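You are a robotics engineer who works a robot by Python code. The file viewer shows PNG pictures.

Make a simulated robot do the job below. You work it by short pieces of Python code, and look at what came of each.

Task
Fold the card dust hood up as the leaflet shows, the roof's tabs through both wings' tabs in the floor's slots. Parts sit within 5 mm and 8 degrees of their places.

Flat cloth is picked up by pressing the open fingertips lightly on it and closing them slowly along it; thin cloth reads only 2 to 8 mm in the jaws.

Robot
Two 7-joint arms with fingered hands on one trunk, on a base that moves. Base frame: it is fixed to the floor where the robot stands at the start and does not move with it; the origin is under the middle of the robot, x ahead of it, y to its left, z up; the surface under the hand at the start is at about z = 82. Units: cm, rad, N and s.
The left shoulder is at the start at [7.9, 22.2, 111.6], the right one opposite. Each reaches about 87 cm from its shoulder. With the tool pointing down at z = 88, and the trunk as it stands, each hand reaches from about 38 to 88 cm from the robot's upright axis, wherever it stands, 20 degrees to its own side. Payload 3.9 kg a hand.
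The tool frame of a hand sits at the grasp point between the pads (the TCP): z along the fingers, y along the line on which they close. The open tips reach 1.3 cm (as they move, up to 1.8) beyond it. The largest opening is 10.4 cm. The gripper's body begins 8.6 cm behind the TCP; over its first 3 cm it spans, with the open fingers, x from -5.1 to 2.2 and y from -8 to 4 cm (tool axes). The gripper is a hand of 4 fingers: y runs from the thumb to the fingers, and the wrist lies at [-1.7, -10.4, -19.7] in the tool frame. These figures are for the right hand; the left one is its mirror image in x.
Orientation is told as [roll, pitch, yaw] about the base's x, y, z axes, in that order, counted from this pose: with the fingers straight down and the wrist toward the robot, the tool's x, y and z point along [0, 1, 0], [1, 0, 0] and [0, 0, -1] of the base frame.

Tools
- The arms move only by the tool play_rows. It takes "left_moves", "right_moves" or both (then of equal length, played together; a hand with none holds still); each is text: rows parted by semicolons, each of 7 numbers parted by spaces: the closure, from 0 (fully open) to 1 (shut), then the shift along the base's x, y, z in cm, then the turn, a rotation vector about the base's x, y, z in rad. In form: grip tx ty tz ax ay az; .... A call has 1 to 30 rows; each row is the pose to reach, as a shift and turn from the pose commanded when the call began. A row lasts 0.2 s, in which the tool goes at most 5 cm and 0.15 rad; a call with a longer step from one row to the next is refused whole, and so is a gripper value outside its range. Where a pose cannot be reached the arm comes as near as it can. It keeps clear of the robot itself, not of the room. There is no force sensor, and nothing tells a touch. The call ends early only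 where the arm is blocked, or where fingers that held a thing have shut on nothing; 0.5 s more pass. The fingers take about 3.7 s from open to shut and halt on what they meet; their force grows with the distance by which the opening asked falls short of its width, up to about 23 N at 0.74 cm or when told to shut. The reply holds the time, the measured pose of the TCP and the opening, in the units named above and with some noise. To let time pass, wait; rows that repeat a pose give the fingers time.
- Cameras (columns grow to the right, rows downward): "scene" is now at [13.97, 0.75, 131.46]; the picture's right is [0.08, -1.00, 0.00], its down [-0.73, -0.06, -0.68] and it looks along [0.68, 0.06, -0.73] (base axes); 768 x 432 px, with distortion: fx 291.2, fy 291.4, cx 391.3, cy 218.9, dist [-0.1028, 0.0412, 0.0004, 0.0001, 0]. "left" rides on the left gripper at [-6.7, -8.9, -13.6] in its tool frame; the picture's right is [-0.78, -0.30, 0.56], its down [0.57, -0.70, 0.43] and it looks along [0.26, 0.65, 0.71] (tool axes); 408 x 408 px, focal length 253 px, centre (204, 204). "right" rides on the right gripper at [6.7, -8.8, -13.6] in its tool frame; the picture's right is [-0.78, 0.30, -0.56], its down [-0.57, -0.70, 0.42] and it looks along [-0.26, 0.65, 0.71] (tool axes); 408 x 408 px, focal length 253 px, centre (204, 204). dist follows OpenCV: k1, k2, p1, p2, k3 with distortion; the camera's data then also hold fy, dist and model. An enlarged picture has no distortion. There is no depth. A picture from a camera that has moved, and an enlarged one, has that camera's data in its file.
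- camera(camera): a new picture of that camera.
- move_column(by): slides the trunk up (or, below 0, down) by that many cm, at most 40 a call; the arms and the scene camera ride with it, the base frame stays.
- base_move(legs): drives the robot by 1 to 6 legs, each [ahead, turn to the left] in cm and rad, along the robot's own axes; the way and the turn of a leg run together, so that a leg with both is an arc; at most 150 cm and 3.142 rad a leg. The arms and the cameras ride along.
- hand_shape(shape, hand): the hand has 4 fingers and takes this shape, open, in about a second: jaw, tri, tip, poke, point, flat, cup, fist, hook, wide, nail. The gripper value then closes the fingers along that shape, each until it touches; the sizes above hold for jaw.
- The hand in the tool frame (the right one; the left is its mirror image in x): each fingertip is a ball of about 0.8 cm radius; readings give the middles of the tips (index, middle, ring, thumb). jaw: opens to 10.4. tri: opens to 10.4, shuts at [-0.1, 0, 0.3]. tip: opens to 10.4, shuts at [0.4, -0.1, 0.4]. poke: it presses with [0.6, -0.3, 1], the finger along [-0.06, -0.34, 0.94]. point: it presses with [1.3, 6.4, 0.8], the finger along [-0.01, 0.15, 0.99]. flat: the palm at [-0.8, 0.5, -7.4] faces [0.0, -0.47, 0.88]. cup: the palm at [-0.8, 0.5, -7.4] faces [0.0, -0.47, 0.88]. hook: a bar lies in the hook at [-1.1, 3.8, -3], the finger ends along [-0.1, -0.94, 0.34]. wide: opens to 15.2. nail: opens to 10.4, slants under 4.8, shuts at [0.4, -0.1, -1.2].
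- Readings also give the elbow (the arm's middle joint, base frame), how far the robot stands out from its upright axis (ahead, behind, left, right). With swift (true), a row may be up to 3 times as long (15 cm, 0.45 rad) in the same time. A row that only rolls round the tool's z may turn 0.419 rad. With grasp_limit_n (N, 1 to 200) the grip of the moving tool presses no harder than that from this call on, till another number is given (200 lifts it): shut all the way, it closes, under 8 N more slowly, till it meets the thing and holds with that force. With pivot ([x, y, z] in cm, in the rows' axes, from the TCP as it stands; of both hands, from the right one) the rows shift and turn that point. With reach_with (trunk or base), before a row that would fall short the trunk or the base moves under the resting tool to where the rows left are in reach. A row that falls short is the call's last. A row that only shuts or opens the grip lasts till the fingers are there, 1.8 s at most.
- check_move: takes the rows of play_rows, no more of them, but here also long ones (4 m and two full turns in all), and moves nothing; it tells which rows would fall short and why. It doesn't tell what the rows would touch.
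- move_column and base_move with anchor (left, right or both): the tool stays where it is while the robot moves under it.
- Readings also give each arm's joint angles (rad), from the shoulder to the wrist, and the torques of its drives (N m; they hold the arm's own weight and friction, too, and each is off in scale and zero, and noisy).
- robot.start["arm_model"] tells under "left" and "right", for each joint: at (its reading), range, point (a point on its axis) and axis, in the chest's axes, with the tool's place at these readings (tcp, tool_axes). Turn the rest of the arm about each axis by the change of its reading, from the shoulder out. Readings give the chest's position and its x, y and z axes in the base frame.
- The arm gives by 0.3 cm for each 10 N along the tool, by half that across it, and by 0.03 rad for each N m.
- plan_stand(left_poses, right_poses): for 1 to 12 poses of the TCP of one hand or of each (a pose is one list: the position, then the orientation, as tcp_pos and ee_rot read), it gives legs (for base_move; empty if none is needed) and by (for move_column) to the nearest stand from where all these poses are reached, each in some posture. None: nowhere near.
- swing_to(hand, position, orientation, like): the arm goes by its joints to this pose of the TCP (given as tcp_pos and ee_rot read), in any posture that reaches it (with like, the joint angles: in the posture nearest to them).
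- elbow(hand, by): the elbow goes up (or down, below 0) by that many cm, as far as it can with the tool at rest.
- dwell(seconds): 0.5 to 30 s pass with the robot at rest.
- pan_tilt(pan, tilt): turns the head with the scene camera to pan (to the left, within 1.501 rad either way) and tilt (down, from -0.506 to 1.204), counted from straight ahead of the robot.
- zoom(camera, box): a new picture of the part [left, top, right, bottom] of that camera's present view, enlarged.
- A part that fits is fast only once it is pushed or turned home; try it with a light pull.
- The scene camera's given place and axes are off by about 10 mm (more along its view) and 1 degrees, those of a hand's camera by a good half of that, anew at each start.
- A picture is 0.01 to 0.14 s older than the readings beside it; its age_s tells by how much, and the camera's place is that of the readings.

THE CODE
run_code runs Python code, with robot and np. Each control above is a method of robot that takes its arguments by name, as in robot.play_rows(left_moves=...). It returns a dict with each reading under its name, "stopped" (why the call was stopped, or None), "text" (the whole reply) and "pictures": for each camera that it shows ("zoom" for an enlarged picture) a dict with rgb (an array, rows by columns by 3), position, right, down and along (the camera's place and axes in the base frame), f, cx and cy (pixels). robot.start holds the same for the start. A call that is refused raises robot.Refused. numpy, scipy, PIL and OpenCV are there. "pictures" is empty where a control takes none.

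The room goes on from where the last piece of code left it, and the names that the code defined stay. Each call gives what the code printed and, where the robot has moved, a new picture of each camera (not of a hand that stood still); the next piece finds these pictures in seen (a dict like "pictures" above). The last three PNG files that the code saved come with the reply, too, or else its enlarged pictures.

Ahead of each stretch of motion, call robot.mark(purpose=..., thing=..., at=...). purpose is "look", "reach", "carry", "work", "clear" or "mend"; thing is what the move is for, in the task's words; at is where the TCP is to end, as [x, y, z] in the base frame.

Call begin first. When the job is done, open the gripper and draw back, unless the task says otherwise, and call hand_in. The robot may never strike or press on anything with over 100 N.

Request:
begin()

```text
The code runs in /workdir/runs/start0.
time_s: 0.0
left_tcp_pos: [51.54, 31.96, 105.18]
left_ee_rot: [0.0, 0.002, 0.0]
left_width: 10.35
left_shape: jaw
left_fingertips: [[-1.2, 5.84, 0.35], [1.03, 5.96, 0.39], [3.47, 6.03, 0.05], [-0.07, -6.02, 0.02]]
left_joint angles: [0.464, 0.929, 0.133, 2.243, 0.949, -1.895, 0.583]
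left_joint torques: [11.39, 7.86, 6.32, 2.11, -0.8, 0.75, 0.17]
left_elbow: [20.9, 44.47, 98.09]
right_tcp_pos: [59.42, -10.83, 113.37]
right_ee_rot: [0.0, -0.002, 0.0]
right_width: 10.37
right_shape: jaw
right_fingertips: [[1.16, 5.97, 0.45], [-1.12, 5.98, 0.42], [-3.48, 5.85, 0.05], [0.05, -6.02, 0.08]]
right_joint angles: [1.47, 1.019, -0.75, 1.566, -1.932, 1.655, -2.379]
right_joint torques: [23.47, 4.97, 8.14, 0.1, 0.19, -0.31, 0.23]
right_elbow: [32.23, -38.4, 118.41]
trunk travel left (down, up): [-56.6, 37.4]
robot x, y, heading: [0.18, 0.03, -0.004]
stands out: [67.1, 23.5, 52.6, 46.3]
chest position: [0.03, -0.01, 111.41]
chest axes: [[1.0, 0.0, -0.0002], [0.0, 1.0, -0.0001], [0.0002, 0.0001, 1.0]]
head pan, tilt: [0.082, 0.824]
at 0 s; pictures: scene, right, left
```

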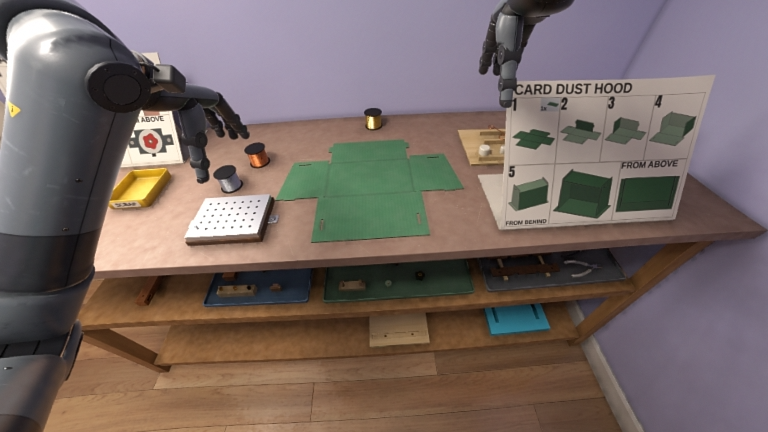

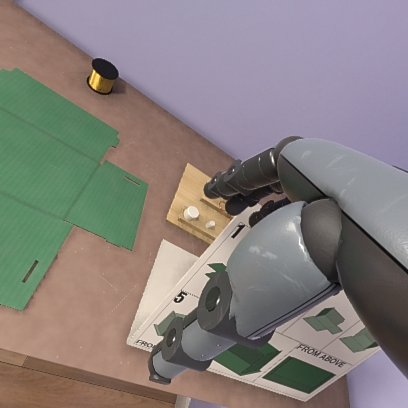

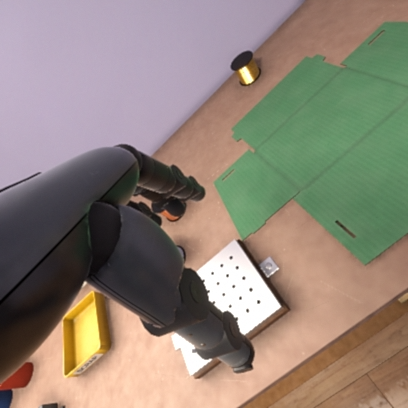

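```python
from PIL import Image
def save(p,name): Image.fromarray(p['rgb']).save(name)
r=robot.zoom(camera='scene',box=[490,65,725,240]); save(r['pictures']['zoom'],'leaf.png'); print(r['pictures']['zoom']['rgb'].shape)
r=robot.zoom(camera='scene',box=[265,125,475,255]); save(r['pictures']['zoom'],'card.png'); zc=r['pictures']['zoom']
print({k:v for k,v in zc.items() if k!='rgb'})
print(robot.start.keys()); print(robot.start['arm_model'])
```

```text
(435, 768, 3)
{'position': array([ 13.97,   0.75, 131.46]), 'right': array([ 0.0827, -0.9966,  0.    ]), 'down': array([-0.7315, -0.0607, -0.6792]), 'along': array([ 0.6768,  0.0561, -0.734 ]), 'f': 950.2, 'cx': 456.8, 'cy': 315.0, 'age_s': 0.035}
dict_keys(['stopped', 'text', 'time_s', 'left_tcp_pos', 'left_ee_rot', 'left_width', 'left_shape', 'left_fingertips', 'left_joint angles', 'left_joint torques', 'left_elbow', 'right_tcp_pos', 'right_ee_rot', 'right_width', 'right_shape', 'right_fingertips', 'right_joint angles', 'right_joint torques', 'right_elbow', 'trunk travel left (down, up)', 'robot x, y, heading', 'stands out', 'chest position', 'chest axes', 'head pan, tilt', 'pictures', 'arm_model'])
{'left': {'at': [0.46338, 0.92904, 0.13317, 2.24292, 0.94911, -1.89473, 0.58294], 'range': [[-1.15192, 2.96706], [-0.40143, 2.56563], [-2.56563, 2.56563], [0.03491, 2.51327], [-2.86234, 2.86234], [-2.00713, 2.00713], [-3.00197, 3.00197]], 'point': [[6.98, 15.35, 0.01], [7.9, 22.23, 0.22], [11.03, 28.97, -4.27], [20.89, 44.52, -13.18], [28.13, 40.55, -5.45], [41.06, 33.61, 13.51], [44.37, 33.61, 9.11]], 'axis': [[0.0001, -0.9553, -0.2956], [0.8944, -0.1321, 0.4272], [-0.3616, -0.7758, 0.5171], [0.3796, -0.629, -0.6784], [-0.4413, 0.5214, -0.7304], [-0.4399, -0.8351, -0.3304], [-0.601, 0.0003, 0.7992]], 'slides': [False, False,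 False, False, False, False, False], 'tcp': [51.48, 31.92, -6.15], 'tool_axes': [[-0.0002, 1.0, -0.0006], [1.0, 0.0002, -0.001], [-0.001, -0.0006, -1.0]]}, 'right': {'at': [1.47009, 1.01945, -0.75049, 1.56608, -1.93208, 1.65527, -2.37871], 'range': [[-1.15192, 2.96706], [-0.40143, 2.56563], [-2.56563, 2.56563], [0.03491, 2.51327], [-2.86234, 2.86234], [-2.00713, 2.00713], [-3.00197, 3.00197]], 'point': [[6.98, -15.36, 0.01], [9.02, -21.77, 1.77], [15.51, -27.42, 2.84], [32.21, -38.56, 6.81], [40.15, -33.0, 12.63], [48.9, -12.59, 21.69], [52.21, -12.58, 17.29]], 'axis': [[-0.0001, -0.9554, 0.2955], [-0.1004, -0.294, -0.9505], [0.7483, -0.6519, 0.1226], [-0.411, -0.3107, 0.857], [0.5242, 0.6886, 0.501], [-0.5524, 0.7227, -0.4154], [0.6016, 0.0008, -0.7988]], 'slides': [False, False, False, False, False, False, False], 'tcp': [59.34, -10.89, 2.03], 'tool_axes': [[-0.0006, 1.0, 0.0005], [1.0, 0.0006, -0.0002], [-0.0002, 0.0005, -1.0]]}}
at 0 s; pictures: leaf.png, card.png
```

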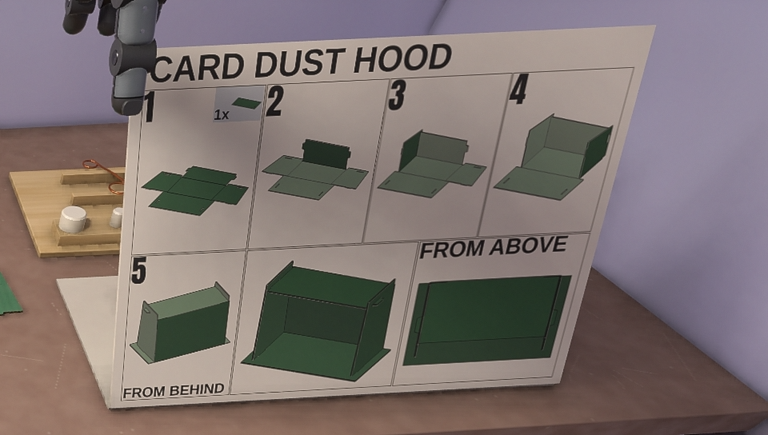

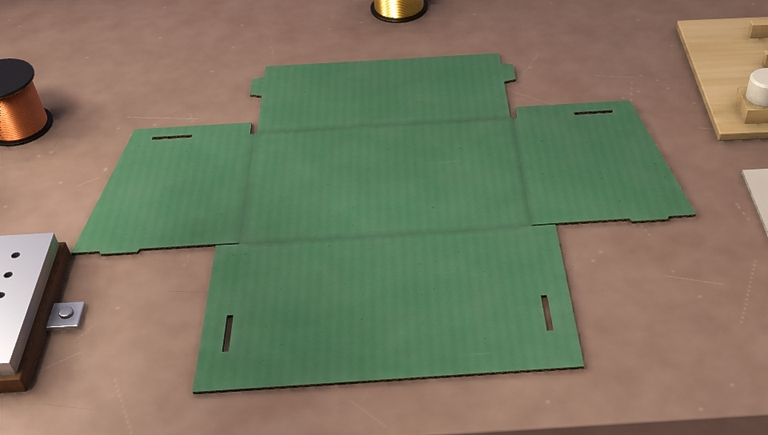

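```python
r=robot.zoom(camera='scene',box=[505,95,610,165]); save(r['pictures']['zoom'],'l1.png')
r=robot.zoom(camera='scene',box=[598,90,703,160]); save(r['pictures']['zoom'],'l2.png')
r=robot.zoom(camera='scene',box=[500,160,620,230]); save(r['pictures']['zoom'],'l3.png')
```

```text
at 0 s; pictures: l1.png, l2.png, l3.png
```

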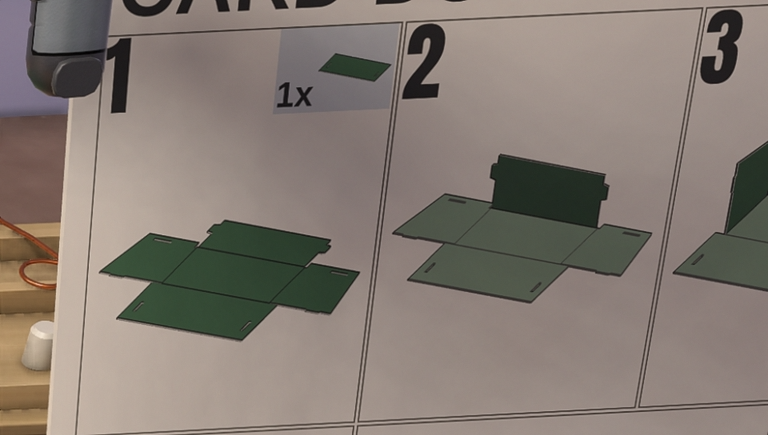

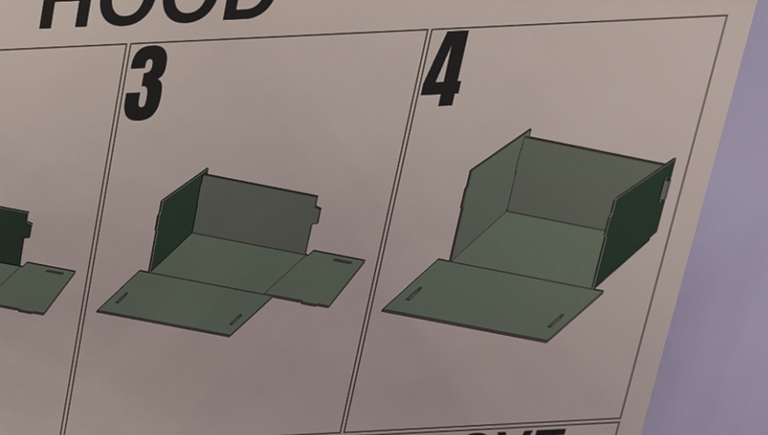

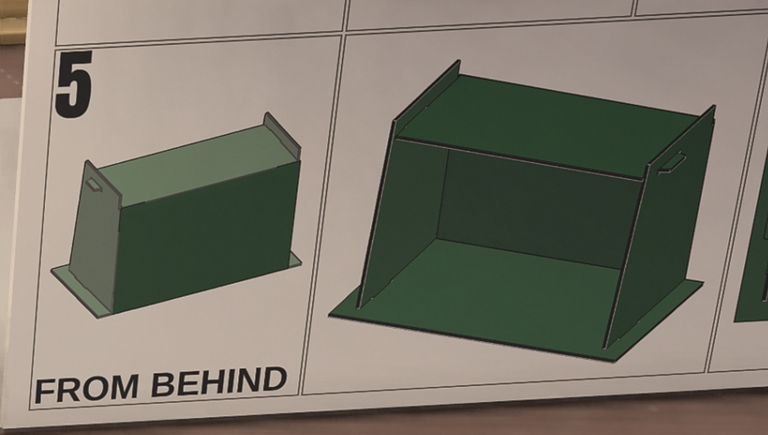

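```python
r=robot.zoom(camera='scene',box=[595,155,705,225]); save(r['pictures']['zoom'],'l4.png')
r=robot.zoom(camera='scene',box=[268,135,378,205]); zl=r['pictures']['zoom']; save(zl,'c1.png')
r=robot.zoom(camera='scene',box=[370,130,480,200]); zr=r['pictures']['zoom']; save(zr,'c2.png')
```

```text
at 0 s; pictures: l4.png, c1.png, c2.png
```

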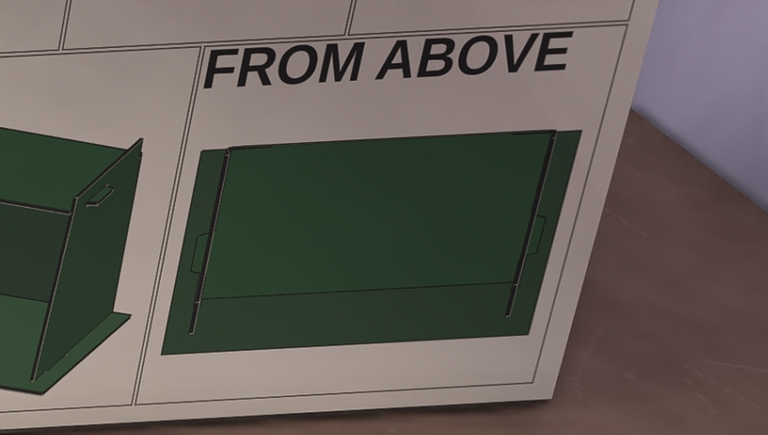

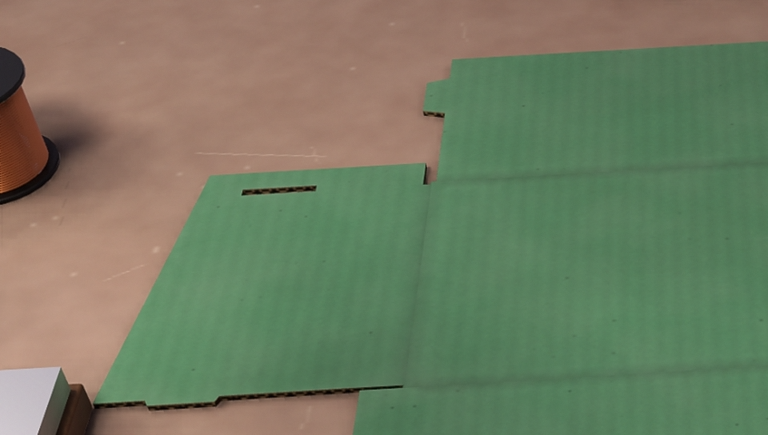

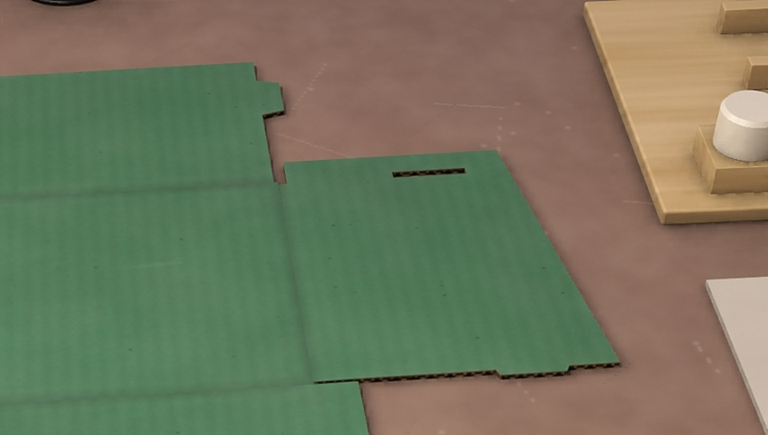

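```python
import cv2
from scipy.spatial.transform import Rotation as Rot
def ray(p,u,v):
    fx=p['f']; fy=p.get('fy',fx)
    if 'dist' in p and p['dist'] is not None:
        K=np.array([[fx,0,p['cx']],[0,fy,p['cy']],[0,0,1.]])
        x,y=cv2.undistortPoints(np.array([[[u,v]]],float),K,np.array(p['dist'],float))[0,0]
    else: x,y=(u-p['cx'])/fx,(v-p['cy'])/fy
    d=np.array(p['right'])*x+np.array(p['down'])*y+np.array(p['along'])
    return np.array(p['position'],float),d/np.linalg.norm(d)
def onz(p,u,v,z):
    o,d=ray(p,u,v); return o+d*(z-o[2])/d[2]
def proj(p,P):
    P=np.atleast_2d(np.array(P,float))-np.array(p['position'])
    x=P@np.array(p['right']); y=P@np.array(p['down']); z=P@np.array(p['along'])
    x=x/z;y=y/z
    if 'dist' in p and p['dist'] is not None:
        k1,k2,p1,p2,k3=p['dist']; r2=x*x+y*y; s=1+k1*r2+k2*r2**2+k3*r2**3
        x,y=x*s+2*p1*x*y+p2*(r2+2*x*x), y*s+p1*(r2+2*y*y)+2*p2*x*y
    return np.stack([p['f']*x+p['cx'],p.get('fy',p['f'])*y+p['cy']],1)
def tri(obs):
    A=np.zeros((3,3));b=np.zeros(3);R=[]
    for p,u,v in obs:
        o,d=ray(p,u,v); M=np.eye(3)-np.outer(d,d); A+=M;b+=M@o;R.append((o,M))
    X=np.linalg.solve(A,b); return X,[float(np.linalg.norm(M@(X-o))) for o,M in R]
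def top(p,z,x0=45,x1=100,y0=-25,y1=45,s=14,grid=True):
    W=int((y1-y0)*s);H=int((x1-x0)*s)
    yy,xx=np.meshgrid(y1-np.arange(W)/s,x1-np.arange(H)/s)
    uv=proj(p,np.stack([xx.ravel(),yy.ravel(),np.full(xx.size,z)],1)).astype(np.float32)
    im=cv2.remap(p['rgb'],uv[:,0].reshape(H,W),uv[:,1].reshape(H,W),cv2.INTER_CUBIC)
    if grid:
        for x in range(int(np.ceil(x0/5)*5),int(x1)+1,5):
            for y in range(int(np.ceil(y0/5)*5),int(y1)+1,5):
                cv2.circle(im,(int((y1-y)*s),int((x1-x)*s)),1,(255,255,0),-1)
            cv2.putText(im,str(x),(0,int((x1-x)*s)+4),0,0.4,(255,255,0))
        for y in range(int(np.ceil(y0/5)*5),int(y1)+1,5): cv2.putText(im,str(y),(int((y1-y)*s)-8,12),0,0.4,(255,255,0))
    return im
P0={c:robot.camera(camera=c)['pictures'][c] for c in ['scene','left','right']}
for c in P0: print(c,{k:v for k,v in P0[c].items() if k!='rgb'})
ZL=robot.zoom(camera='left',box=[150,10,408,290])['pictures']['zoom']
ZR=robot.zoom(camera='right',box=[0,50,260,320])['pictures']['zoom']
print(ZL['rgb'].shape)
Image.fromarray(top(zc,82.3)).save('t0.png');Image.fromarray(top(ZL,82.3)).save('t1.png');Image.fromarray(top(ZR,82.3)).save('t2.png')
```

```text
scene {'position': array([ 13.97,   0.75, 131.46]), 'right': array([ 0.0827, -0.9966,  0.    ]), 'down': array([-0.7315, -0.0607, -0.6792]), 'along': array([ 0.6768,  0.0561, -0.734 ]), 'f': 291.2, 'cx': 391.3, 'cy': 218.9, 'fy': 291.4, 'dist': array([-1.028e-01,  4.120e-02,  4.000e-04,  1.000e-04,  0.000e+00]), 'model': 'radial', 'age_s': 0.035}
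left {'position': array([ 42.77,  25.18, 118.99]), 'right': array([-0.2965, -0.7766, -0.5559]), 'down': array([-0.7029,  0.5714, -0.4235]), 'along': array([ 0.6466,  0.2652, -0.7153]), 'f': 253.1, 'cx': 204.0, 'cy': 204.0, 'age_s': 0.036}
right {'position': array([ 50.5 ,  -4.23, 127.1 ]), 'right': array([ 0.297 , -0.7761,  0.5562]), 'down': array([-0.7014, -0.5726, -0.4245]), 'along': array([ 0.6479, -0.2639, -0.7145]), 'f': 253.1, 'cx': 204.0, 'cy': 204.0, 'age_s': 0.042}
(408, 408, 3)
at 0 s; pictures: t0.png, t1.png, t2.png
```

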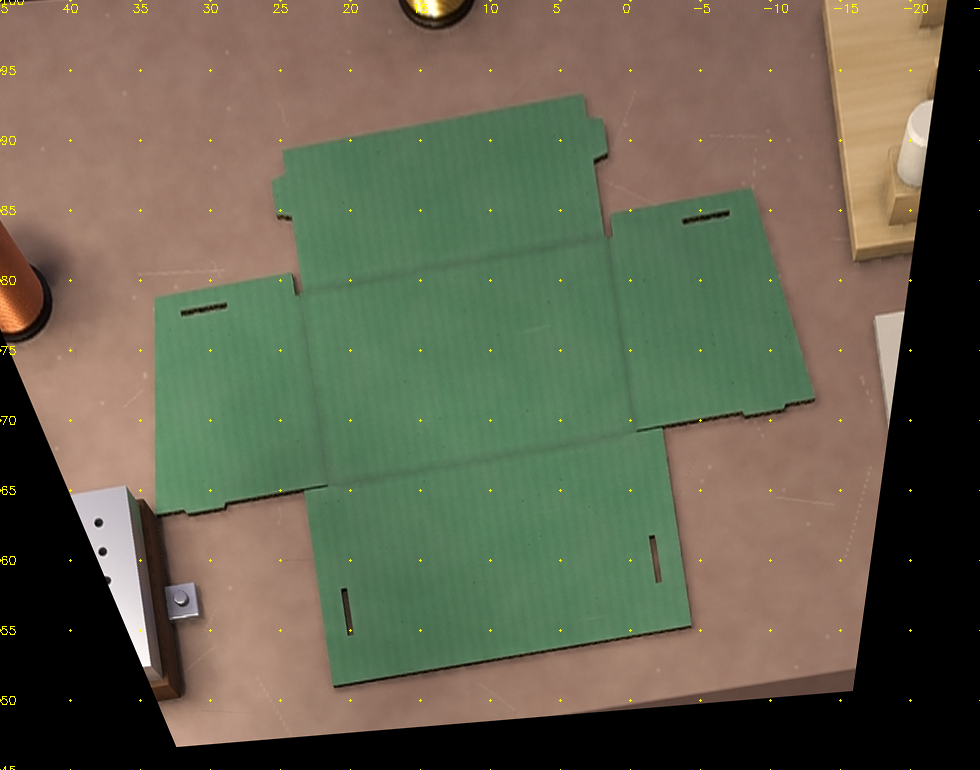

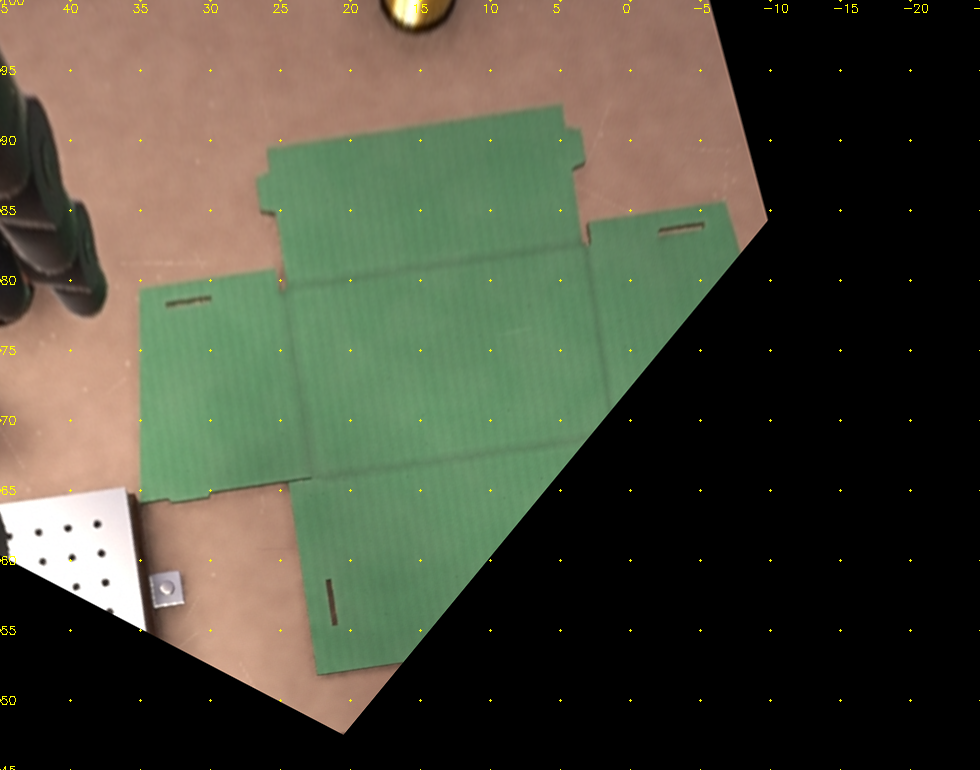

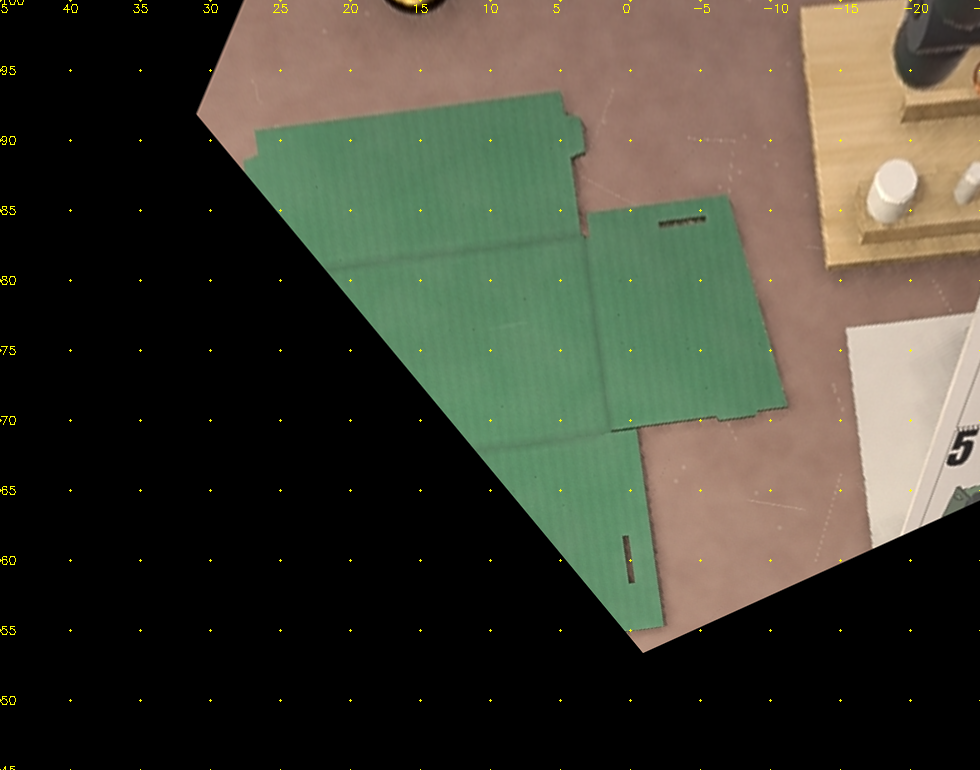

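```python
a=robot.zoom(camera='scene',box=[140,60,280,195])['pictures']['zoom']; save(a,'h1.png')
b=robot.zoom(camera='right',box=[130,120,408,400])['pictures']['zoom']; save(b,'h2.png')
c=robot.zoom(camera='scene',box=[440,0,600,115])['pictures']['zoom']; save(c,'h3.png')
S=P0['scene']
for n,uv in dict(lfBL=(499,229),lfBR=(675,219),foot=(478,175),edgeL=(100,273),edgeR=(765,232),wallL=(250,124),wallR=(500,110),spool=(258,165),spool2=(231,190),gold=(373,127)).items(): print(n,onz(S,*uv,82).round(1))
BL=onz(S,499,229,82);BR=onz(S,675,219,82); e=(BR-BL)/np.linalg.norm(BR-BL)
for B,uv in((BL,(507,83)),(BR,(716,74))):
    o,d=ray(S,*uv); t=((B-o)@e)/(d@e); print(o+t*d)
print(robot.check_move(right_moves="0 10 15 -20 0 0 0.14")['text'])
```

```text
lfBL [ 58.5 -20.1  82. ]
lfBR [ 65.4 -65.3  82. ]
foot [ 77.8 -17.7  82. ]
edgeL [39.2 63.9 82. ]
edgeR [ 62.7 -82.8  82. ]
wallL [100.3  57.2  82. ]
wallR [117.4 -30.9  82. ]
spool [77.4 44.5 82. ]
spool2 [66.4 47.5 82. ]
gold [100.4  14.   82. ]
[ 74.39499944 -17.69049186 108.43586038]
[ 81.64703782 -62.79322063 109.56809442]
every row is in reach
right fingertips at the last pose, as now bent (base frame): [[75.0, 6.1, 93.1], [75.5, 3.9, 93.0], [75.7, 1.5, 93.4], [63.4, 3.3, 93.3]]
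at 0 s; pictures: scene, h1.png, h2.png, h3.png
```

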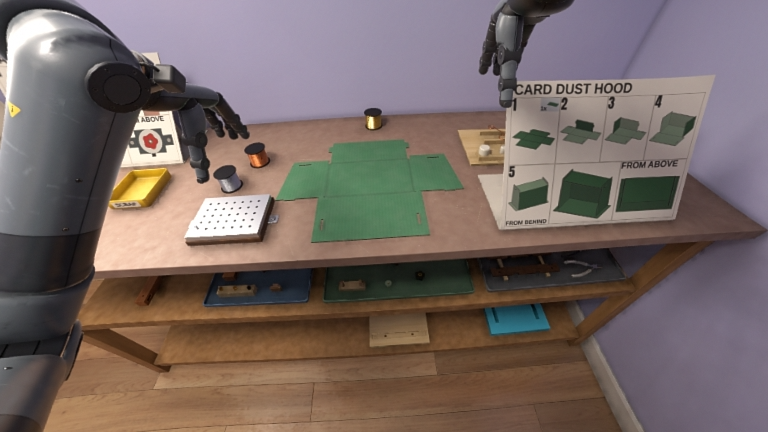

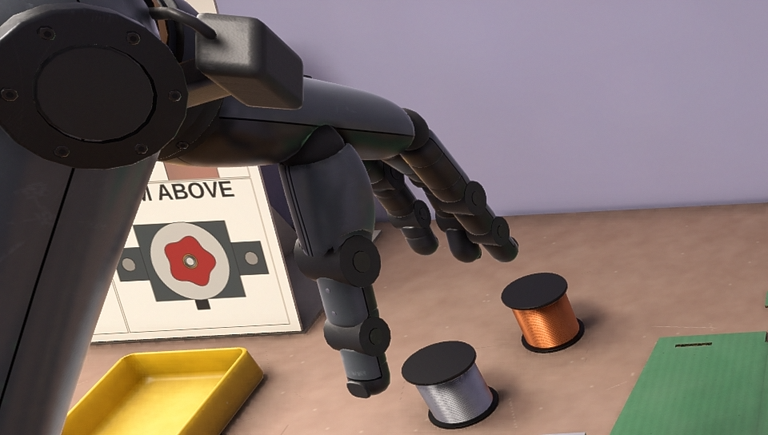

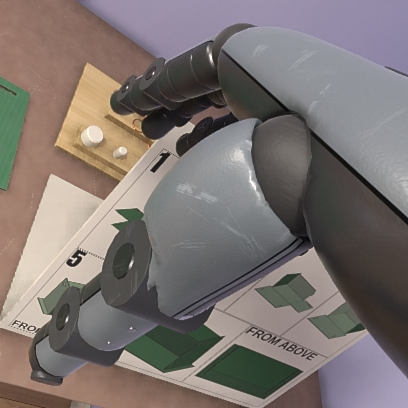

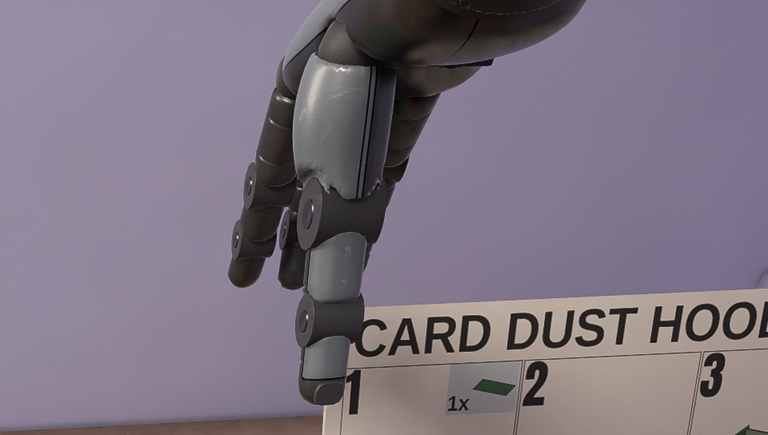

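```python
AM=robot.start['arm_model']
R0=np.array([[0,1,0],[1,0,0],[0,0,-1.]]).T  # columns = tool axes
def rpy2R(e): return Rot.from_euler('xyz',e).as_matrix()@R0
def R2rpy(R): return Rot.from_matrix(R@R0.T).as_euler('xyz')
def rv(v): return Rot.from_rotvec(np.array(v,float)).as_matrix()
def fk(h,q,cp=np.zeros(3),cR=np.eye(3)):
    m=AM[h]; R=cR.copy(); t=np.array(cp,float); pts=[];ax=[]
    for i in range(7):
        p=np.array(m['point'][i]);a=np.array(m['axis'][i]);a=a/np.linalg.norm(a)
        pts.append(R@p+t);ax.append(R@a)
        Ri=rv(a*(q[i]-m['at'][i])); t=t+R@(p-Ri@p); R=R@Ri
    return R@np.array(m['tcp'])+t, R@np.array(m['tool_axes']).T, np.array(pts),np.array(ax)
def jac(h,q,cp,cR):
    p,R,pts,ax=fk(h,q,cp,cR); return p,R,pts,np.vstack([np.cross(ax,p-pts).T,ax.T])
def follow(h,q,cp,cR,P,Rt,n=40):
    q=np.array(q,float);p0,Ra,_,_=fk(h,q,cp,cR); w=Rot.from_matrix(Rt@Ra.T).as_rotvec(); rg=np.array(AM[h]['range'])
    for s in np.linspace(0,1,n):
        for it in range(3):
            p,R,pts,J=jac(h,q,cp,cR); J[3:]*=30
            e=np.r_[p0+s*(P-p0)-p,30*Rot.from_matrix(rv(w*s)@Ra@R.T).as_rotvec()]
            q=np.clip(q+J.T@np.linalg.solve(J@J.T+1*np.eye(6),e),rg[:,0],rg[:,1])
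    return q,np.linalg.norm(e),pts
yaw=np.radians(7.6); O=np.array([67.7,12.2,82.])
def C(u,v,z): return O+rv([0,0,yaw])@np.array([u,v,z])
def HR(y,tilt=0,lean=0):
    # y: yaw vs card (deg); tilt>0: index lower than thumb; lean: about the pinch line
    return rv([0,0,yaw+np.radians(y)])@rv([np.radians(lean),0,0])@rv([0,np.radians(tilt),0])@R0
np.set_printoptions(precision=2,suppress=True,linewidth=160)
for dz in (0,10,18):
    cp=np.array([14,1,111.4+dz]);cR=rv([0,0,0.14]);print('dz',dz)
    q=robot.start['right_joint angles']
    for nm,P,R in [('roof0',C(23,-5,1),HR(0,10)),('roof1',C(14,-5,8),HR(0)),('rw0',C(9,-20,1),HR(-80,10)),('rw1',C(9,-11,9),HR(-80)),('b0',C(12,0,9),HR(0)),('b1',C(-11,0,14),HR(0))]:
        q,e,pts=follow('right',q,cp,cR,P,R);print(' R',nm,q,round(e,2),'elb',pts[3],'wr',pts[5])
    q=robot.start['left_joint angles']
    for nm,P,R in [('hold',C(8,7,1),HR(-90)),('lw0',C(8,21,1),HR(-90,-10)),('lw1',C(8,11,9),HR(-90)),('floor',C(-13,5,1),HR(-90,0,30))]:
        q,e,pts=follow('left',q,cp,cR,P,R);print(' L',nm,q,round(e,2),'elb',pts[3],'wr',pts[5])
```

```text
dz 0
 R roof0 [ 1.65 -0.08 -0.52  0.03 -2.33  0.82 -3.  ] 1.57 elb [ 52.93  -8.88 110.06] wr [ 82.87   6.92 104.1 ]
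 R roof1 [ 1.34  0.63 -1.08  1.22 -2.21  1.23 -2.25] 0.0 elb [ 54.58 -23.48 110.09] wr [ 72.11   6.05 109.66]
 R rw0 [ 1.2   0.69 -1.03  1.16 -2.24  1.8  -1.14] 0.0 elb [ 53.46 -26.53 106.87] wr [ 75.59  -0.39 104.18]
 R rw1 [ 1.44  0.43 -1.09  0.98 -2.3   2.01 -1.1 ] 0.27 elb [ 54.89 -17.07 111.23] wr [ 73.32  11.93 110.66]
 R b0 [ 1.4   0.54 -1.11  1.21 -2.22  1.28 -2.16] 0.0 elb [ 54.94 -20.38 111.  ] wr [ 69.46  10.74 110.66]
 R b1 [ 1.43  0.74 -1.06  2.05 -2.14  1.72 -1.64] 0.0 elb [ 54.32 -25.7  113.64] wr [ 46.67   7.7  115.66]
 L hold [ 0.83  0.51 -0.45  1.34  1.36 -1.54 -0.97] 0.0 elb [40.7  36.77 96.98] wr [ 74.99  30.76 102.65]
 L lw0 [ 0.77  0.67 -0.23  1.14  1.57 -1.66 -1.29] 0.0 elb [38.1  41.38 98.18] wr [ 72.71  47.87 100.54]
 L lw1 [ 0.9   0.61 -0.36  1.39  1.46 -1.67 -0.92] 0.0 elb [ 41.1   39.16 100.04] wr [ 74.46  34.73 110.65]
 L floor [-0.04  0.76 -0.49  2.51  0.72 -1.18 -0.79] 1.67 elb [16.78 42.96 89.36] wr [ 45.02  25.06 100.05]
dz 10
 R roof0 [ 1.43 -0.06 -0.6   0.03 -2.32  0.7  -3.  ] 3.39 elb [ 51.99  -8.62 115.81] wr [ 81.01   5.87 104.52]
 R roof1 [ 1.24  0.56 -1.18  1.14 -2.3   1.06 -2.18] 0.0 elb [ 54.08 -22.45 116.31] wr [ 72.11   6.05 109.66]
 R rw0 [ 1.09  0.58 -1.09  1.01 -2.31  1.62 -1.13] 0.0 elb [ 52.71 -24.58 112.75] wr [ 75.59  -0.39 104.18]
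 R rw1 [ 1.31  0.35 -1.13  0.89 -2.38  1.86 -1.05] 0.0 elb [ 54.09 -15.98 116.53] wr [ 73.32  11.93 110.66]
 R b0 [ 1.3   0.47 -1.21  1.14 -2.31  1.13 -2.09] 0.0 elb [ 54.39 -19.5  116.99] wr [ 69.47  10.74 110.66]
 R b1 [ 1.3   0.7  -1.23  2.05 -2.35  1.6  -1.56] 0.0 elb [ 54.05 -25.71 119.11] wr [ 46.67   7.7  115.66]
 L hold [ 0.78  0.44 -0.52  1.15  1.32 -1.38 -1.14] 0.0 elb [ 40.04  35.   104.85] wr [ 74.99  30.76 102.65]
 L lw0 [ 0.78  0.58 -0.33  0.87  1.55 -1.53 -1.53] 0.0 elb [ 39.15  39.13 107.05] wr [ 72.71  47.87 100.54]
 L lw1 [ 0.8   0.57 -0.44  1.31  1.4  -1.53 -1.06] 0.0 elb [ 39.58  38.45 106.95] wr [ 74.46  34.73 110.65]
 L floor [-0.14  0.7  -0.61  2.34  0.61 -0.95 -0.95] 0.0 elb [13.6  41.07 98.23] wr [ 44.48  24.68 100.86]
dz 18
 R roof0 [ 1.11  0.05 -0.13  0.32 -2.86  0.95 -2.87] 23.29 elb [ 42.56 -15.2  106.94] wr [ 68.26   7.78 110.14]
 R roof1 [ 0.82  0.26 -0.57  1.06 -2.86  1.1  -2.49] 0.29 elb [ 48.38 -19.05 112.14] wr [ 72.09   6.06 109.7 ]
 R rw0 [ 0.84  0.33 -0.62  0.85 -2.86  1.57 -1.3 ] 0.0 elb [ 49.07 -20.79 113.08] wr [ 75.59  -0.39 104.18]
 R rw1 [ 1.08  0.17 -0.78  0.77 -2.86  1.81 -1.16] 0.06 elb [ 51.21 -13.79 117.62] wr [ 73.32  11.94 110.67]
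 R b0 [ 1.03  0.32 -0.95  1.03 -2.64  1.09 -2.21] 0.0 elb [ 51.51 -18.04 117.03] wr [ 69.46  10.74 110.66]
 R b1 [ 0.85  0.57 -1.07  2.02 -2.74  1.64 -1.78] 0.0 elb [ 49.16 -26.76 114.69] wr [ 46.67   7.7  115.66]
 L hold [ 0.81  0.33 -0.57  0.85  1.33 -1.25 -1.34] 0.0 elb [ 41.14  31.93 112.52] wr [ 74.99  30.76 102.65]
 L lw0 [ 0.89  0.47 -0.45  0.47  1.6  -1.43 -1.79] 1.55 elb [ 45.25  32.34 119.53] wr [ 71.49  47.11 101.14]
 L lw1 [ 0.78  0.54 -0.56  1.15  1.42 -1.38 -1.19] 0.0 elb [ 39.44  37.48 113.91] wr [ 74.46  34.73 110.65]
 L floor [-0.14  0.69 -0.7   2.12  0.59 -0.75 -1.02] 0.0 elb [ 13.56  40.44 105.78] wr [ 44.48  24.68 100.86]
at 0 s; pictures: none, as the robot has not moved
```

```python
robot.mark(purpose='reach',thing='card dust hood',at=[79,-1.5,113.4])
r=robot.base_move(legs=[[19,0.135]]); print(r['stopped'])
r=robot.hand_shape(shape='nail',hand='right')
r=robot.hand_shape(shape='nail',hand='left'); print(r['text']); last=r
```

```text
None
time_s: 3.7
left_tcp_pos: [65.55, 39.49, 105.12]
left_ee_rot: [-0.002, 0.002, 0.131]
left_width: 9.83
left_shape: nail
left_fingertips: [[-1.14, 5.71, 0.28], [1.05, -0.3, -4.09], [3.0, -0.88, -4.91], [-0.07, -6.02, 0.02]]
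left_joint angles: [0.464, 0.929, 0.134, 2.243, 0.949, -1.895, 0.583]
left_joint torques: [11.57, 7.95, 6.19, 1.82, -0.76, 0.7, 0.22]
left_elbow: [33.65, 47.97, 98.18]
right_tcp_pos: [78.87, -1.9, 113.41]
right_ee_rot: [-0.001, -0.001, 0.129]
right_width: 9.8
right_shape: nail
right_fingertips: [[1.16, 5.78, 0.3], [-1.15, -0.38, -4.48], [-2.95, -0.68, -5.44], [0.05, -6.02, 0.08]]
right_joint angles: [1.471, 1.018, -0.75, 1.564, -1.932, 1.655, -2.379]
right_joint torques: [23.94, 4.9, 8.22, 0.42, 0.21, -0.23, 0.14]
right_elbow: [55.79, -32.89, 118.03]
trunk travel left (down, up): [-56.6, 37.4]
robot x, y, heading: [19.11, 1.29, 0.126]
stands out: [66.1, 23.5, 52.6, 46.3]
chest position: [18.49, 1.16, 111.36]
chest axes: [[0.9916, 0.1294, -0.0001], [-0.1294, 0.9916, 0.0], [0.0001, 0.0001, 1.0]]
head pan, tilt: [0.082, 0.824]
at 4 s; pictures: scene, right, left
```

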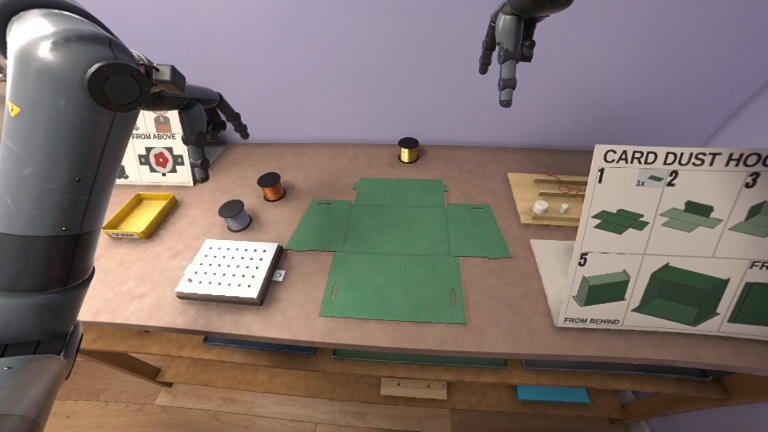

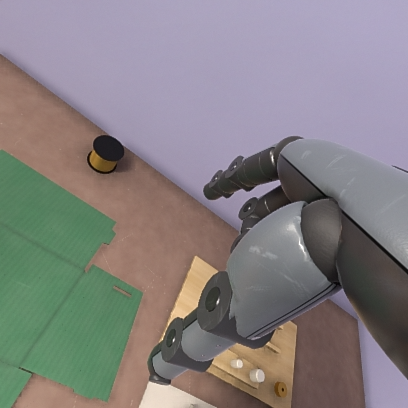

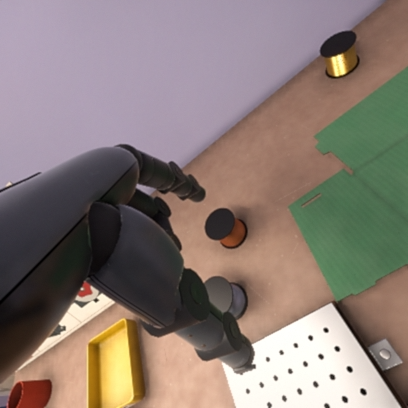

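```python
from scipy.optimize import least_squares
from scipy import ndimage as ndi
def Z(cam,box,name=None):
    p=robot.zoom(camera=cam,box=[int(b) for b in box])['pictures']['zoom']; p['cam']=cam
    if name: save(p,name)
    return p
for p in (zc,zl,zr): p['cam']='scene'
ZL['cam']='left';ZR['cam']='right'
s1=Z('scene',[265,170,535,330],'s1.png'); s1l=Z('scene',[280,172,420,258]); s1r=Z('scene',[385,175,525,262]); s1f=Z('scene',[312,245,472,330])
l1=Z('left',[208,60,408,310]); r1=Z('right',[0,145,200,408])
Z('scene',[465,40,545,112],'f1.png'); Z('scene',[170,100,270,190],'f2.png')
def clickfit(p,pts): return np.array([onz(p,*q,82.3)[:2] for q in pts])
print(clickfit(zc,[(193,390),(584,366),(555,224),(215,245),(73,251),(135,129),(250,123),(266,66),(500,54),(515,107),(630,100),(695,214)]))
```

```text
[[ 51.18  21.22]
 [ 55.36  -4.39]
 [ 69.48  -2.27]
 [ 64.98  23.33]
 [ 63.45  33.8 ]
 [ 78.75  33.92]
 [ 80.42  24.25]
 [ 89.29  24.81]
 [ 93.13   3.22]
 [ 84.69   1.45]
 [ 86.6   -8.72]
 [ 71.56 -13.16]]
at 4 s; pictures: s1.png, f1.png, f2.png
```

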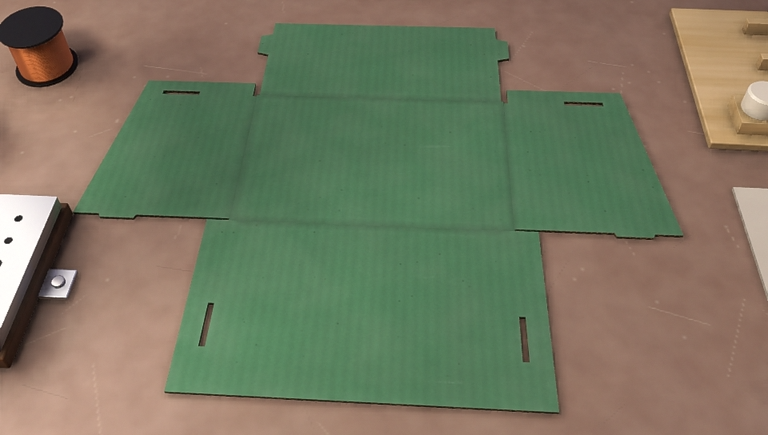

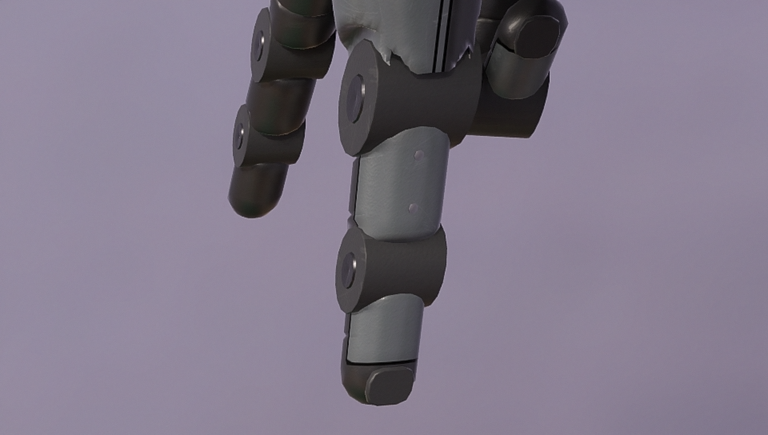

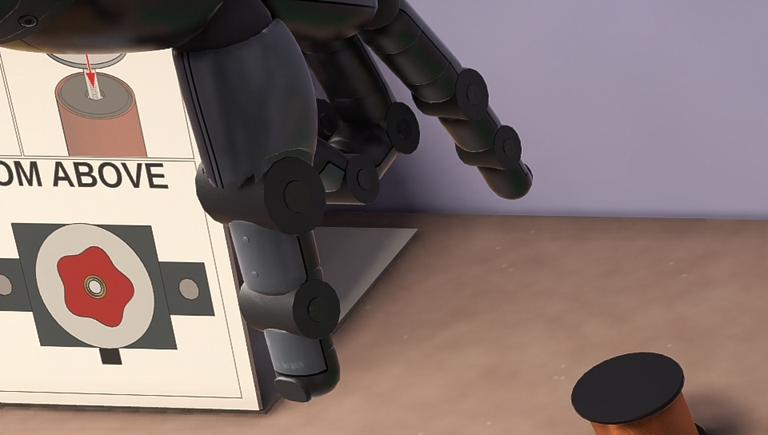

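```python
f1=Z('scene',[465,40,545,112]); f2=Z('scene',[170,100,270,190])
CAL={'scene':np.zeros(6),'left':np.zeros(6),'right':np.zeros(6)}
def cal(p,c=None,cam=None):
    c=CAL[cam or p['cam']] if c is None else c
    A=np.stack([p['right'],p['down'],p['along']],1); q=dict(p)
    q['position']=np.array(p['position'])+A@c[:3]; B=A@rv(c[3:6]); q['right'],q['down'],q['along']=B.T; return q
def tips(r,h): return np.array(r[h+'_tcp_pos'])+np.array(r[h+'_fingertips'])@rpy2R(r[h+'_ee_rot']).T
def edgepts(p,step=3):
    im=p['rgb'].astype(np.float32); im=cv2.resize(im,None,fx=3,fy=3,interpolation=cv2.INTER_CUBIC)
    g=cv2.GaussianBlur(im[...,1]-im[...,0],(0,0),1.5); m0=g>18
    gi=np.median(g[m0]); m=(g>0.28*gi).astype(np.uint8)
    lab,n=ndi.label(m); m=(lab==np.argmax(np.bincount(lab.ravel())[1:])+1).astype(np.uint8)
    cs,_=cv2.findContours(m,cv2.RETR_LIST,cv2.CHAIN_APPROX_NONE)
    pts=np.vstack([c[:,0] for c in cs if len(c)>60])[::step*3].astype(float); pts=(pts+0.5)/3-0.5
    H,W=p['rgb'].shape[:2]; return pts[(pts[:,0]>3)&(pts[:,0]<W-4)&(pts[:,1]>3)&(pts[:,1]<H-4)]
def onzv(p,uv,z):
    d=np.outer((uv[:,0]-p['cx'])/p['f'],p['right'])+np.outer((uv[:,1]-p['cy'])/p['f'],p['down'])+p['along']
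    return p['position']+d*((z-p['position'][2])/d[:,2])[:,None]
names='fl fw w0 w1 wu wv ru rw t0 t1 tv a0 a1 au su0 su1 sv0 sv1 fu0 fu1 fv0 fv1'.split()
g0=np.array([14,12.8,23.4,21,15.4,11.3,24,10.7,19.4,22.4,11.8,18.3,21.3,0.4,13.8,14.3,16.2,19.4,7.3,10.6,10.8,11.3])
def segs(g):
    fl,fw,w0,w1,wu,wv,ru,rw,t0,t1,tv,a0,a1,au,su0,su1,sv0,sv1,fu0,fu1,fv0,fv1=g
    L=[[(-fl,-1),(-fl,fw),(0,fw),(0,a0),(-au,a0),(-au,a1),(0,a1),(0,w0),(wu,w1),(wu,wv),(13.8,wv),(13.8,rw),(t0,rw),(t0,tv),(t1,tv),(t1,rw),(ru,rw),(ru,-1)],
       [(su0,sv0),(su0,sv1),(su1,sv1),(su1,sv0),(su0,sv0)],[(-fu0,fv0),(-fu0,fv1),(-fu1,fv1),(-fu1,fv0),(-fu0,fv0)]]
    return np.array([(l[i],l[i+1]) for l in L for i in range(len(l)-1)],float)
def dseg(Q,S):
    a=S[:,0][None];b=S[:,1][None];q=Q[:,None]; t=np.clip(((q-a)*(b-a)).sum(2)/((b-a)**2).sum(2),0,1)
    return np.linalg.norm(q-a-t[...,None]*(b-a),axis=2).min(1)
views=[(p,edgepts(p,4)) for p in (zc,zl,zr,ZL,ZR,s1,s1l,s1r,s1f,l1,r1)]
TR=tips(last,'right');TL=tips(last,'left')
tipobs=[(f1,TR[0],(254,193)),(f1,TR[3],(378,368)),(f2,TL[0],(510,178)),(f2,TL[3],(306,369))]
def resid(x):
    cs={'scene':x[0:6],'left':x[6:12],'right':x[12:18]}; ox,oy,oz,ya=x[18:22]; S=segs(x[22:]); out=[]
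    for p,uv in views:
        Q=(onzv(cal(p,cs[p['cam']]),uv,oz)-[ox,oy,oz])@rv([0,0,ya]); Q=np.c_[Q[:,0],np.abs(Q[:,1])]
        out.append(dseg(Q,S)/0.25)
    for p,P,uv in tipobs:
        q=cal(p,cs[p['cam']]); out.append((proj(q,P)[0]-uv)*((P-q['position'])@q['along'])/q['f']/0.15)
    out.append(x[:18]/np.r_[.7,.7,1.2,[.014]*3,[.4,.4,.6,.008,.008,.008]*2]); return np.concatenate(out)
x=np.r_[np.zeros(18),67.7,12.2,82.3,0.132,g0]; x[0:6]=[-1.5,0,0,0,0,0]
for fs in (3,1.5):
    sol=least_squares(resid,x,loss='soft_l1',f_scale=fs,x_scale=np.r_[[1,1,1,.02,.02,.02]*3,1,1,1,.02,np.ones(len(g0))],max_nfev=40); x=sol.x
print(x[:18].reshape(3,6)*[1,1,1,57.3,57.3,57.3],x[18:21],np.degrees(x[21])); print(dict(zip(names,x[22:].round(2)))); print(np.median(np.abs(sol.fun[:-26]))*.25,sol.fun[-26:])
print(np.sqrt(np.diag(np.linalg.inv(sol.jac.T@sol.jac)))[18:22])
XB=x.copy()
CAL={'scene':x[0:6],'left':x[6:12],'right':x[12:18]}; O=np.array([x[18],x[19],x[20]-0.3]); yaw=x[21]; G=dict(zip(names,x[22:]))
def draw(p,name):
    im=p['rgb'].copy(); q=cal(p)
    for s in segs(XB[22:]):
        for sg in(1,-1):
            uv=proj(q,[C(a,b*sg,0.3) for a,b in s]); cv2.line(im,tuple((uv[0]*16).astype(int)),tuple((uv[1]*16).astype(int)),(255,255,0),1,cv2.LINE_AA,4)
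    Image.fromarray(im).save(name)
draw(s1,'d1.png');draw(l1,'d2.png');draw(r1,'d3.png')
```

```text
[[-0.02 -0.12  1.52  0.25 -0.94  1.02]
 [-0.23 -0.18 -0.36  0.18 -0.01  0.01]
 [-0.04  0.15  0.44  0.17  0.36 -0.77]] [67.84 11.67 82.39] 8.369000364817035
{'fl': np.float64(14.19), 'fw': np.float64(12.75), 'w0': np.float64(23.56), 'w1': np.float64(21.37), 'wu': np.float64(15.27), 'wv': np.float64(11.41), 'ru': np.float64(23.97), 'rw': np.float64(10.81), 't0': np.float64(19.5), 't1': np.float64(22.14), 'tv': np.float64(11.84), 'a0': np.float64(18.54), 'a1': np.float64(21.41), 'au': np.float64(0.31), 'su0': np.float64(13.6), 'su1': np.float64(14.05), 'sv0': np.float64(10.76), 'sv1': np.float64(19.65), 'fu0': np.float64(-695.78), 'fu1': np.float64(10.86), 'fv0': np.float64(10.77), 'fv1': np.float64(11.3)}
0.014101739451940709 [ 0.37 -0.66 -0.44 -0.55 -0.57  0.97  1.02  0.2  -0.03 -0.17  1.26  0.32 -1.18  1.27 -0.56 -0.46 -0.61  0.39 -0.01  0.01 -0.09  0.38  0.73  0.37  0.79 -1.67]
Traceback (most recent call last):
  File "code9", line 44, in <module>
    print(np.sqrt(np.diag(np.linalg.inv(sol.jac.T@sol.jac)))[18:22])
                          ~~~~~~~~~~~~~^^^^^^^^^^^^^^^^^^^
numpy.linalg.LinAlgError: Singular matrix
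at 4 s; pictures: 032_zoom.png, 033_zoom.png
```

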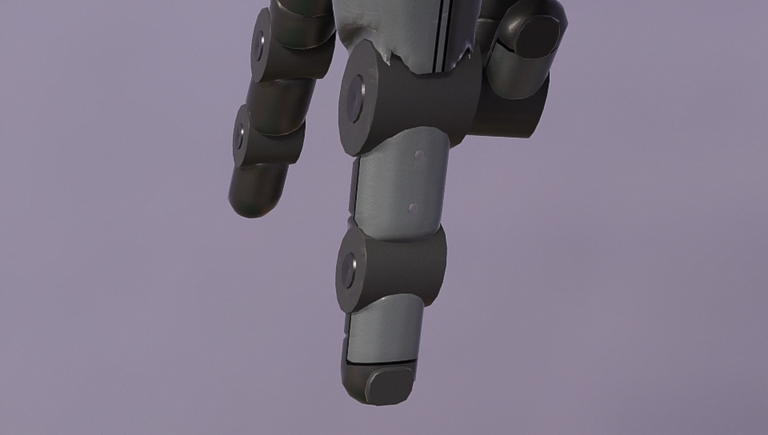

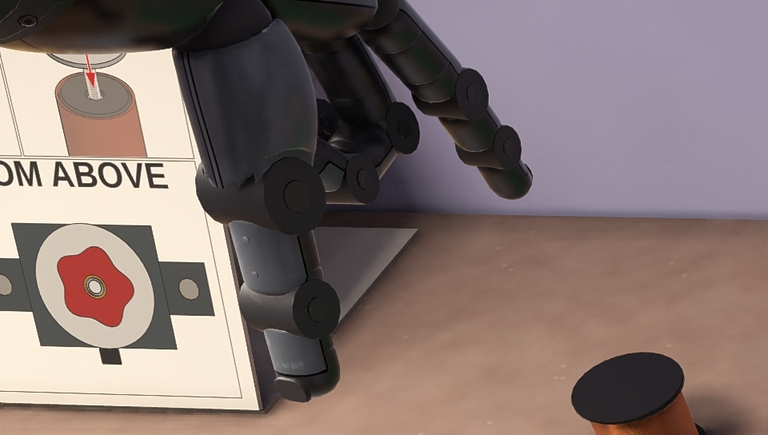

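```python
x[22+names.index('sv0')]=16.4; x[22+names.index('fu0')]=7.5
sol=least_squares(resid,x,loss='soft_l1',f_scale=0.4,x_scale=np.r_[[1,1,1,.02,.02,.02]*3,1,1,1,.02,np.ones(len(g0))],max_nfev=25); x=sol.x
print(x[:18].reshape(3,6)*[1,1,1,57.3,57.3,57.3],x[18:21],np.degrees(x[21])); print({k:float(v) for k,v in zip(names,x[22:].round(2))})
XB=x.copy()
CAL={'scene':x[0:6],'left':x[6:12],'right':x[12:18]}; O=np.array([x[18],x[19],x[20]-0.3]); yaw=x[21]; G=dict(zip(names,x[22:]))
def draw(p,name):
    im=p['rgb'].copy(); q=cal(p)
    for s in segs(XB[22:]):
        for sg in(1,-1):
            uv=proj(q,[C(a,b*sg,0.3) for a,b in s]); cv2.line(im,tuple((uv[0]*16).astype(int)),tuple((uv[1]*16).astype(int)),(255,255,0),1,cv2.LINE_AA,4)
    Image.fromarray(im).save(name)
draw(s1,'d1.png');draw(l1,'d2.png')
def toC(P): return (np.array(P)-O)@rv([0,0,yaw])
def topC(p,z=0.3,u0=-16,u1=26,v0=-26,v1=26,s=22):
    q=cal(p); W=int((v1-v0)*s);H=int((u1-u0)*s)
    vv,uu=np.meshgrid(v1-np.arange(W)/s,u1-np.arange(H)/s)
    uv=proj(q,O+np.stack([uu.ravel(),vv.ravel(),np.full(uu.size,z)],1)@rv([0,0,yaw]).T).astype(np.float32)
    return cv2.remap(p['rgb'],uv[:,0].reshape(H,W),uv[:,1].reshape(H,W),cv2.INTER_CUBIC)
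T=topC(s1); Image.fromarray(T).save('d3.png'); g=T[...,1].astype(float)
pr=ndi.gaussian_filter1d(g[:,int(18*22):int(34*22)].mean(1),2)
for a,b in((11,13.5),(24.5,27.5)): print('crease u',26-(int(a*22)+np.argmin(pr[int(a*22):int(b*22)]))/22)
pr=ndi.gaussian_filter1d(g[int(14*22):int(24*22)].mean(0),3)
for a,b in((13.5,16),(36,38.5)): print('crease v',26-(int(a*22)+np.argmin(pr[int(a*22):int(b*22)]))/22)
print(robot.check_move(right_moves="0.6 0 0 -1 0 0 0")['text'])
```

```text
[[-0.   -0.14  1.53  0.26 -0.95  1.02]
 [-0.24 -0.24 -0.36  0.14  0.    0.01]
 [-0.03  0.13  0.43  0.17  0.38 -0.78]] [67.87 11.66 82.38] 8.366730736285609
{'fl': 14.19, 'fw': 12.75, 'w0': 23.57, 'w1': 21.37, 'wu': 15.28, 'wv': 11.41, 'ru': 23.98, 'rw': 10.78, 't0': 19.51, 't1': 22.15, 'tv': 11.84, 'a0': 18.54, 'a1': 21.41, 'au': 0.31, 'su0': 13.6, 'su1': 14.06, 'sv0': 16.33, 'sv1': 19.65, 'fu0': 7.52, 'fu1': 10.88, 'fv0': 10.76, 'fv1': 11.21}
crease u 13.772727272727273
crease u -0.22727272727272663
crease v 11.090909090909092
crease v -10.909090909090907
every row is in reach
right fingertips at the last pose, as now bent (base frame): [[84.5, 0.0, 112.1], [78.7, -3.1, 116.9], [78.6, -5.0, 117.8], [73.0, -2.7, 112.3]]
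at 4 s; pictures: scene, d1.png, d2.png, d3.png
```

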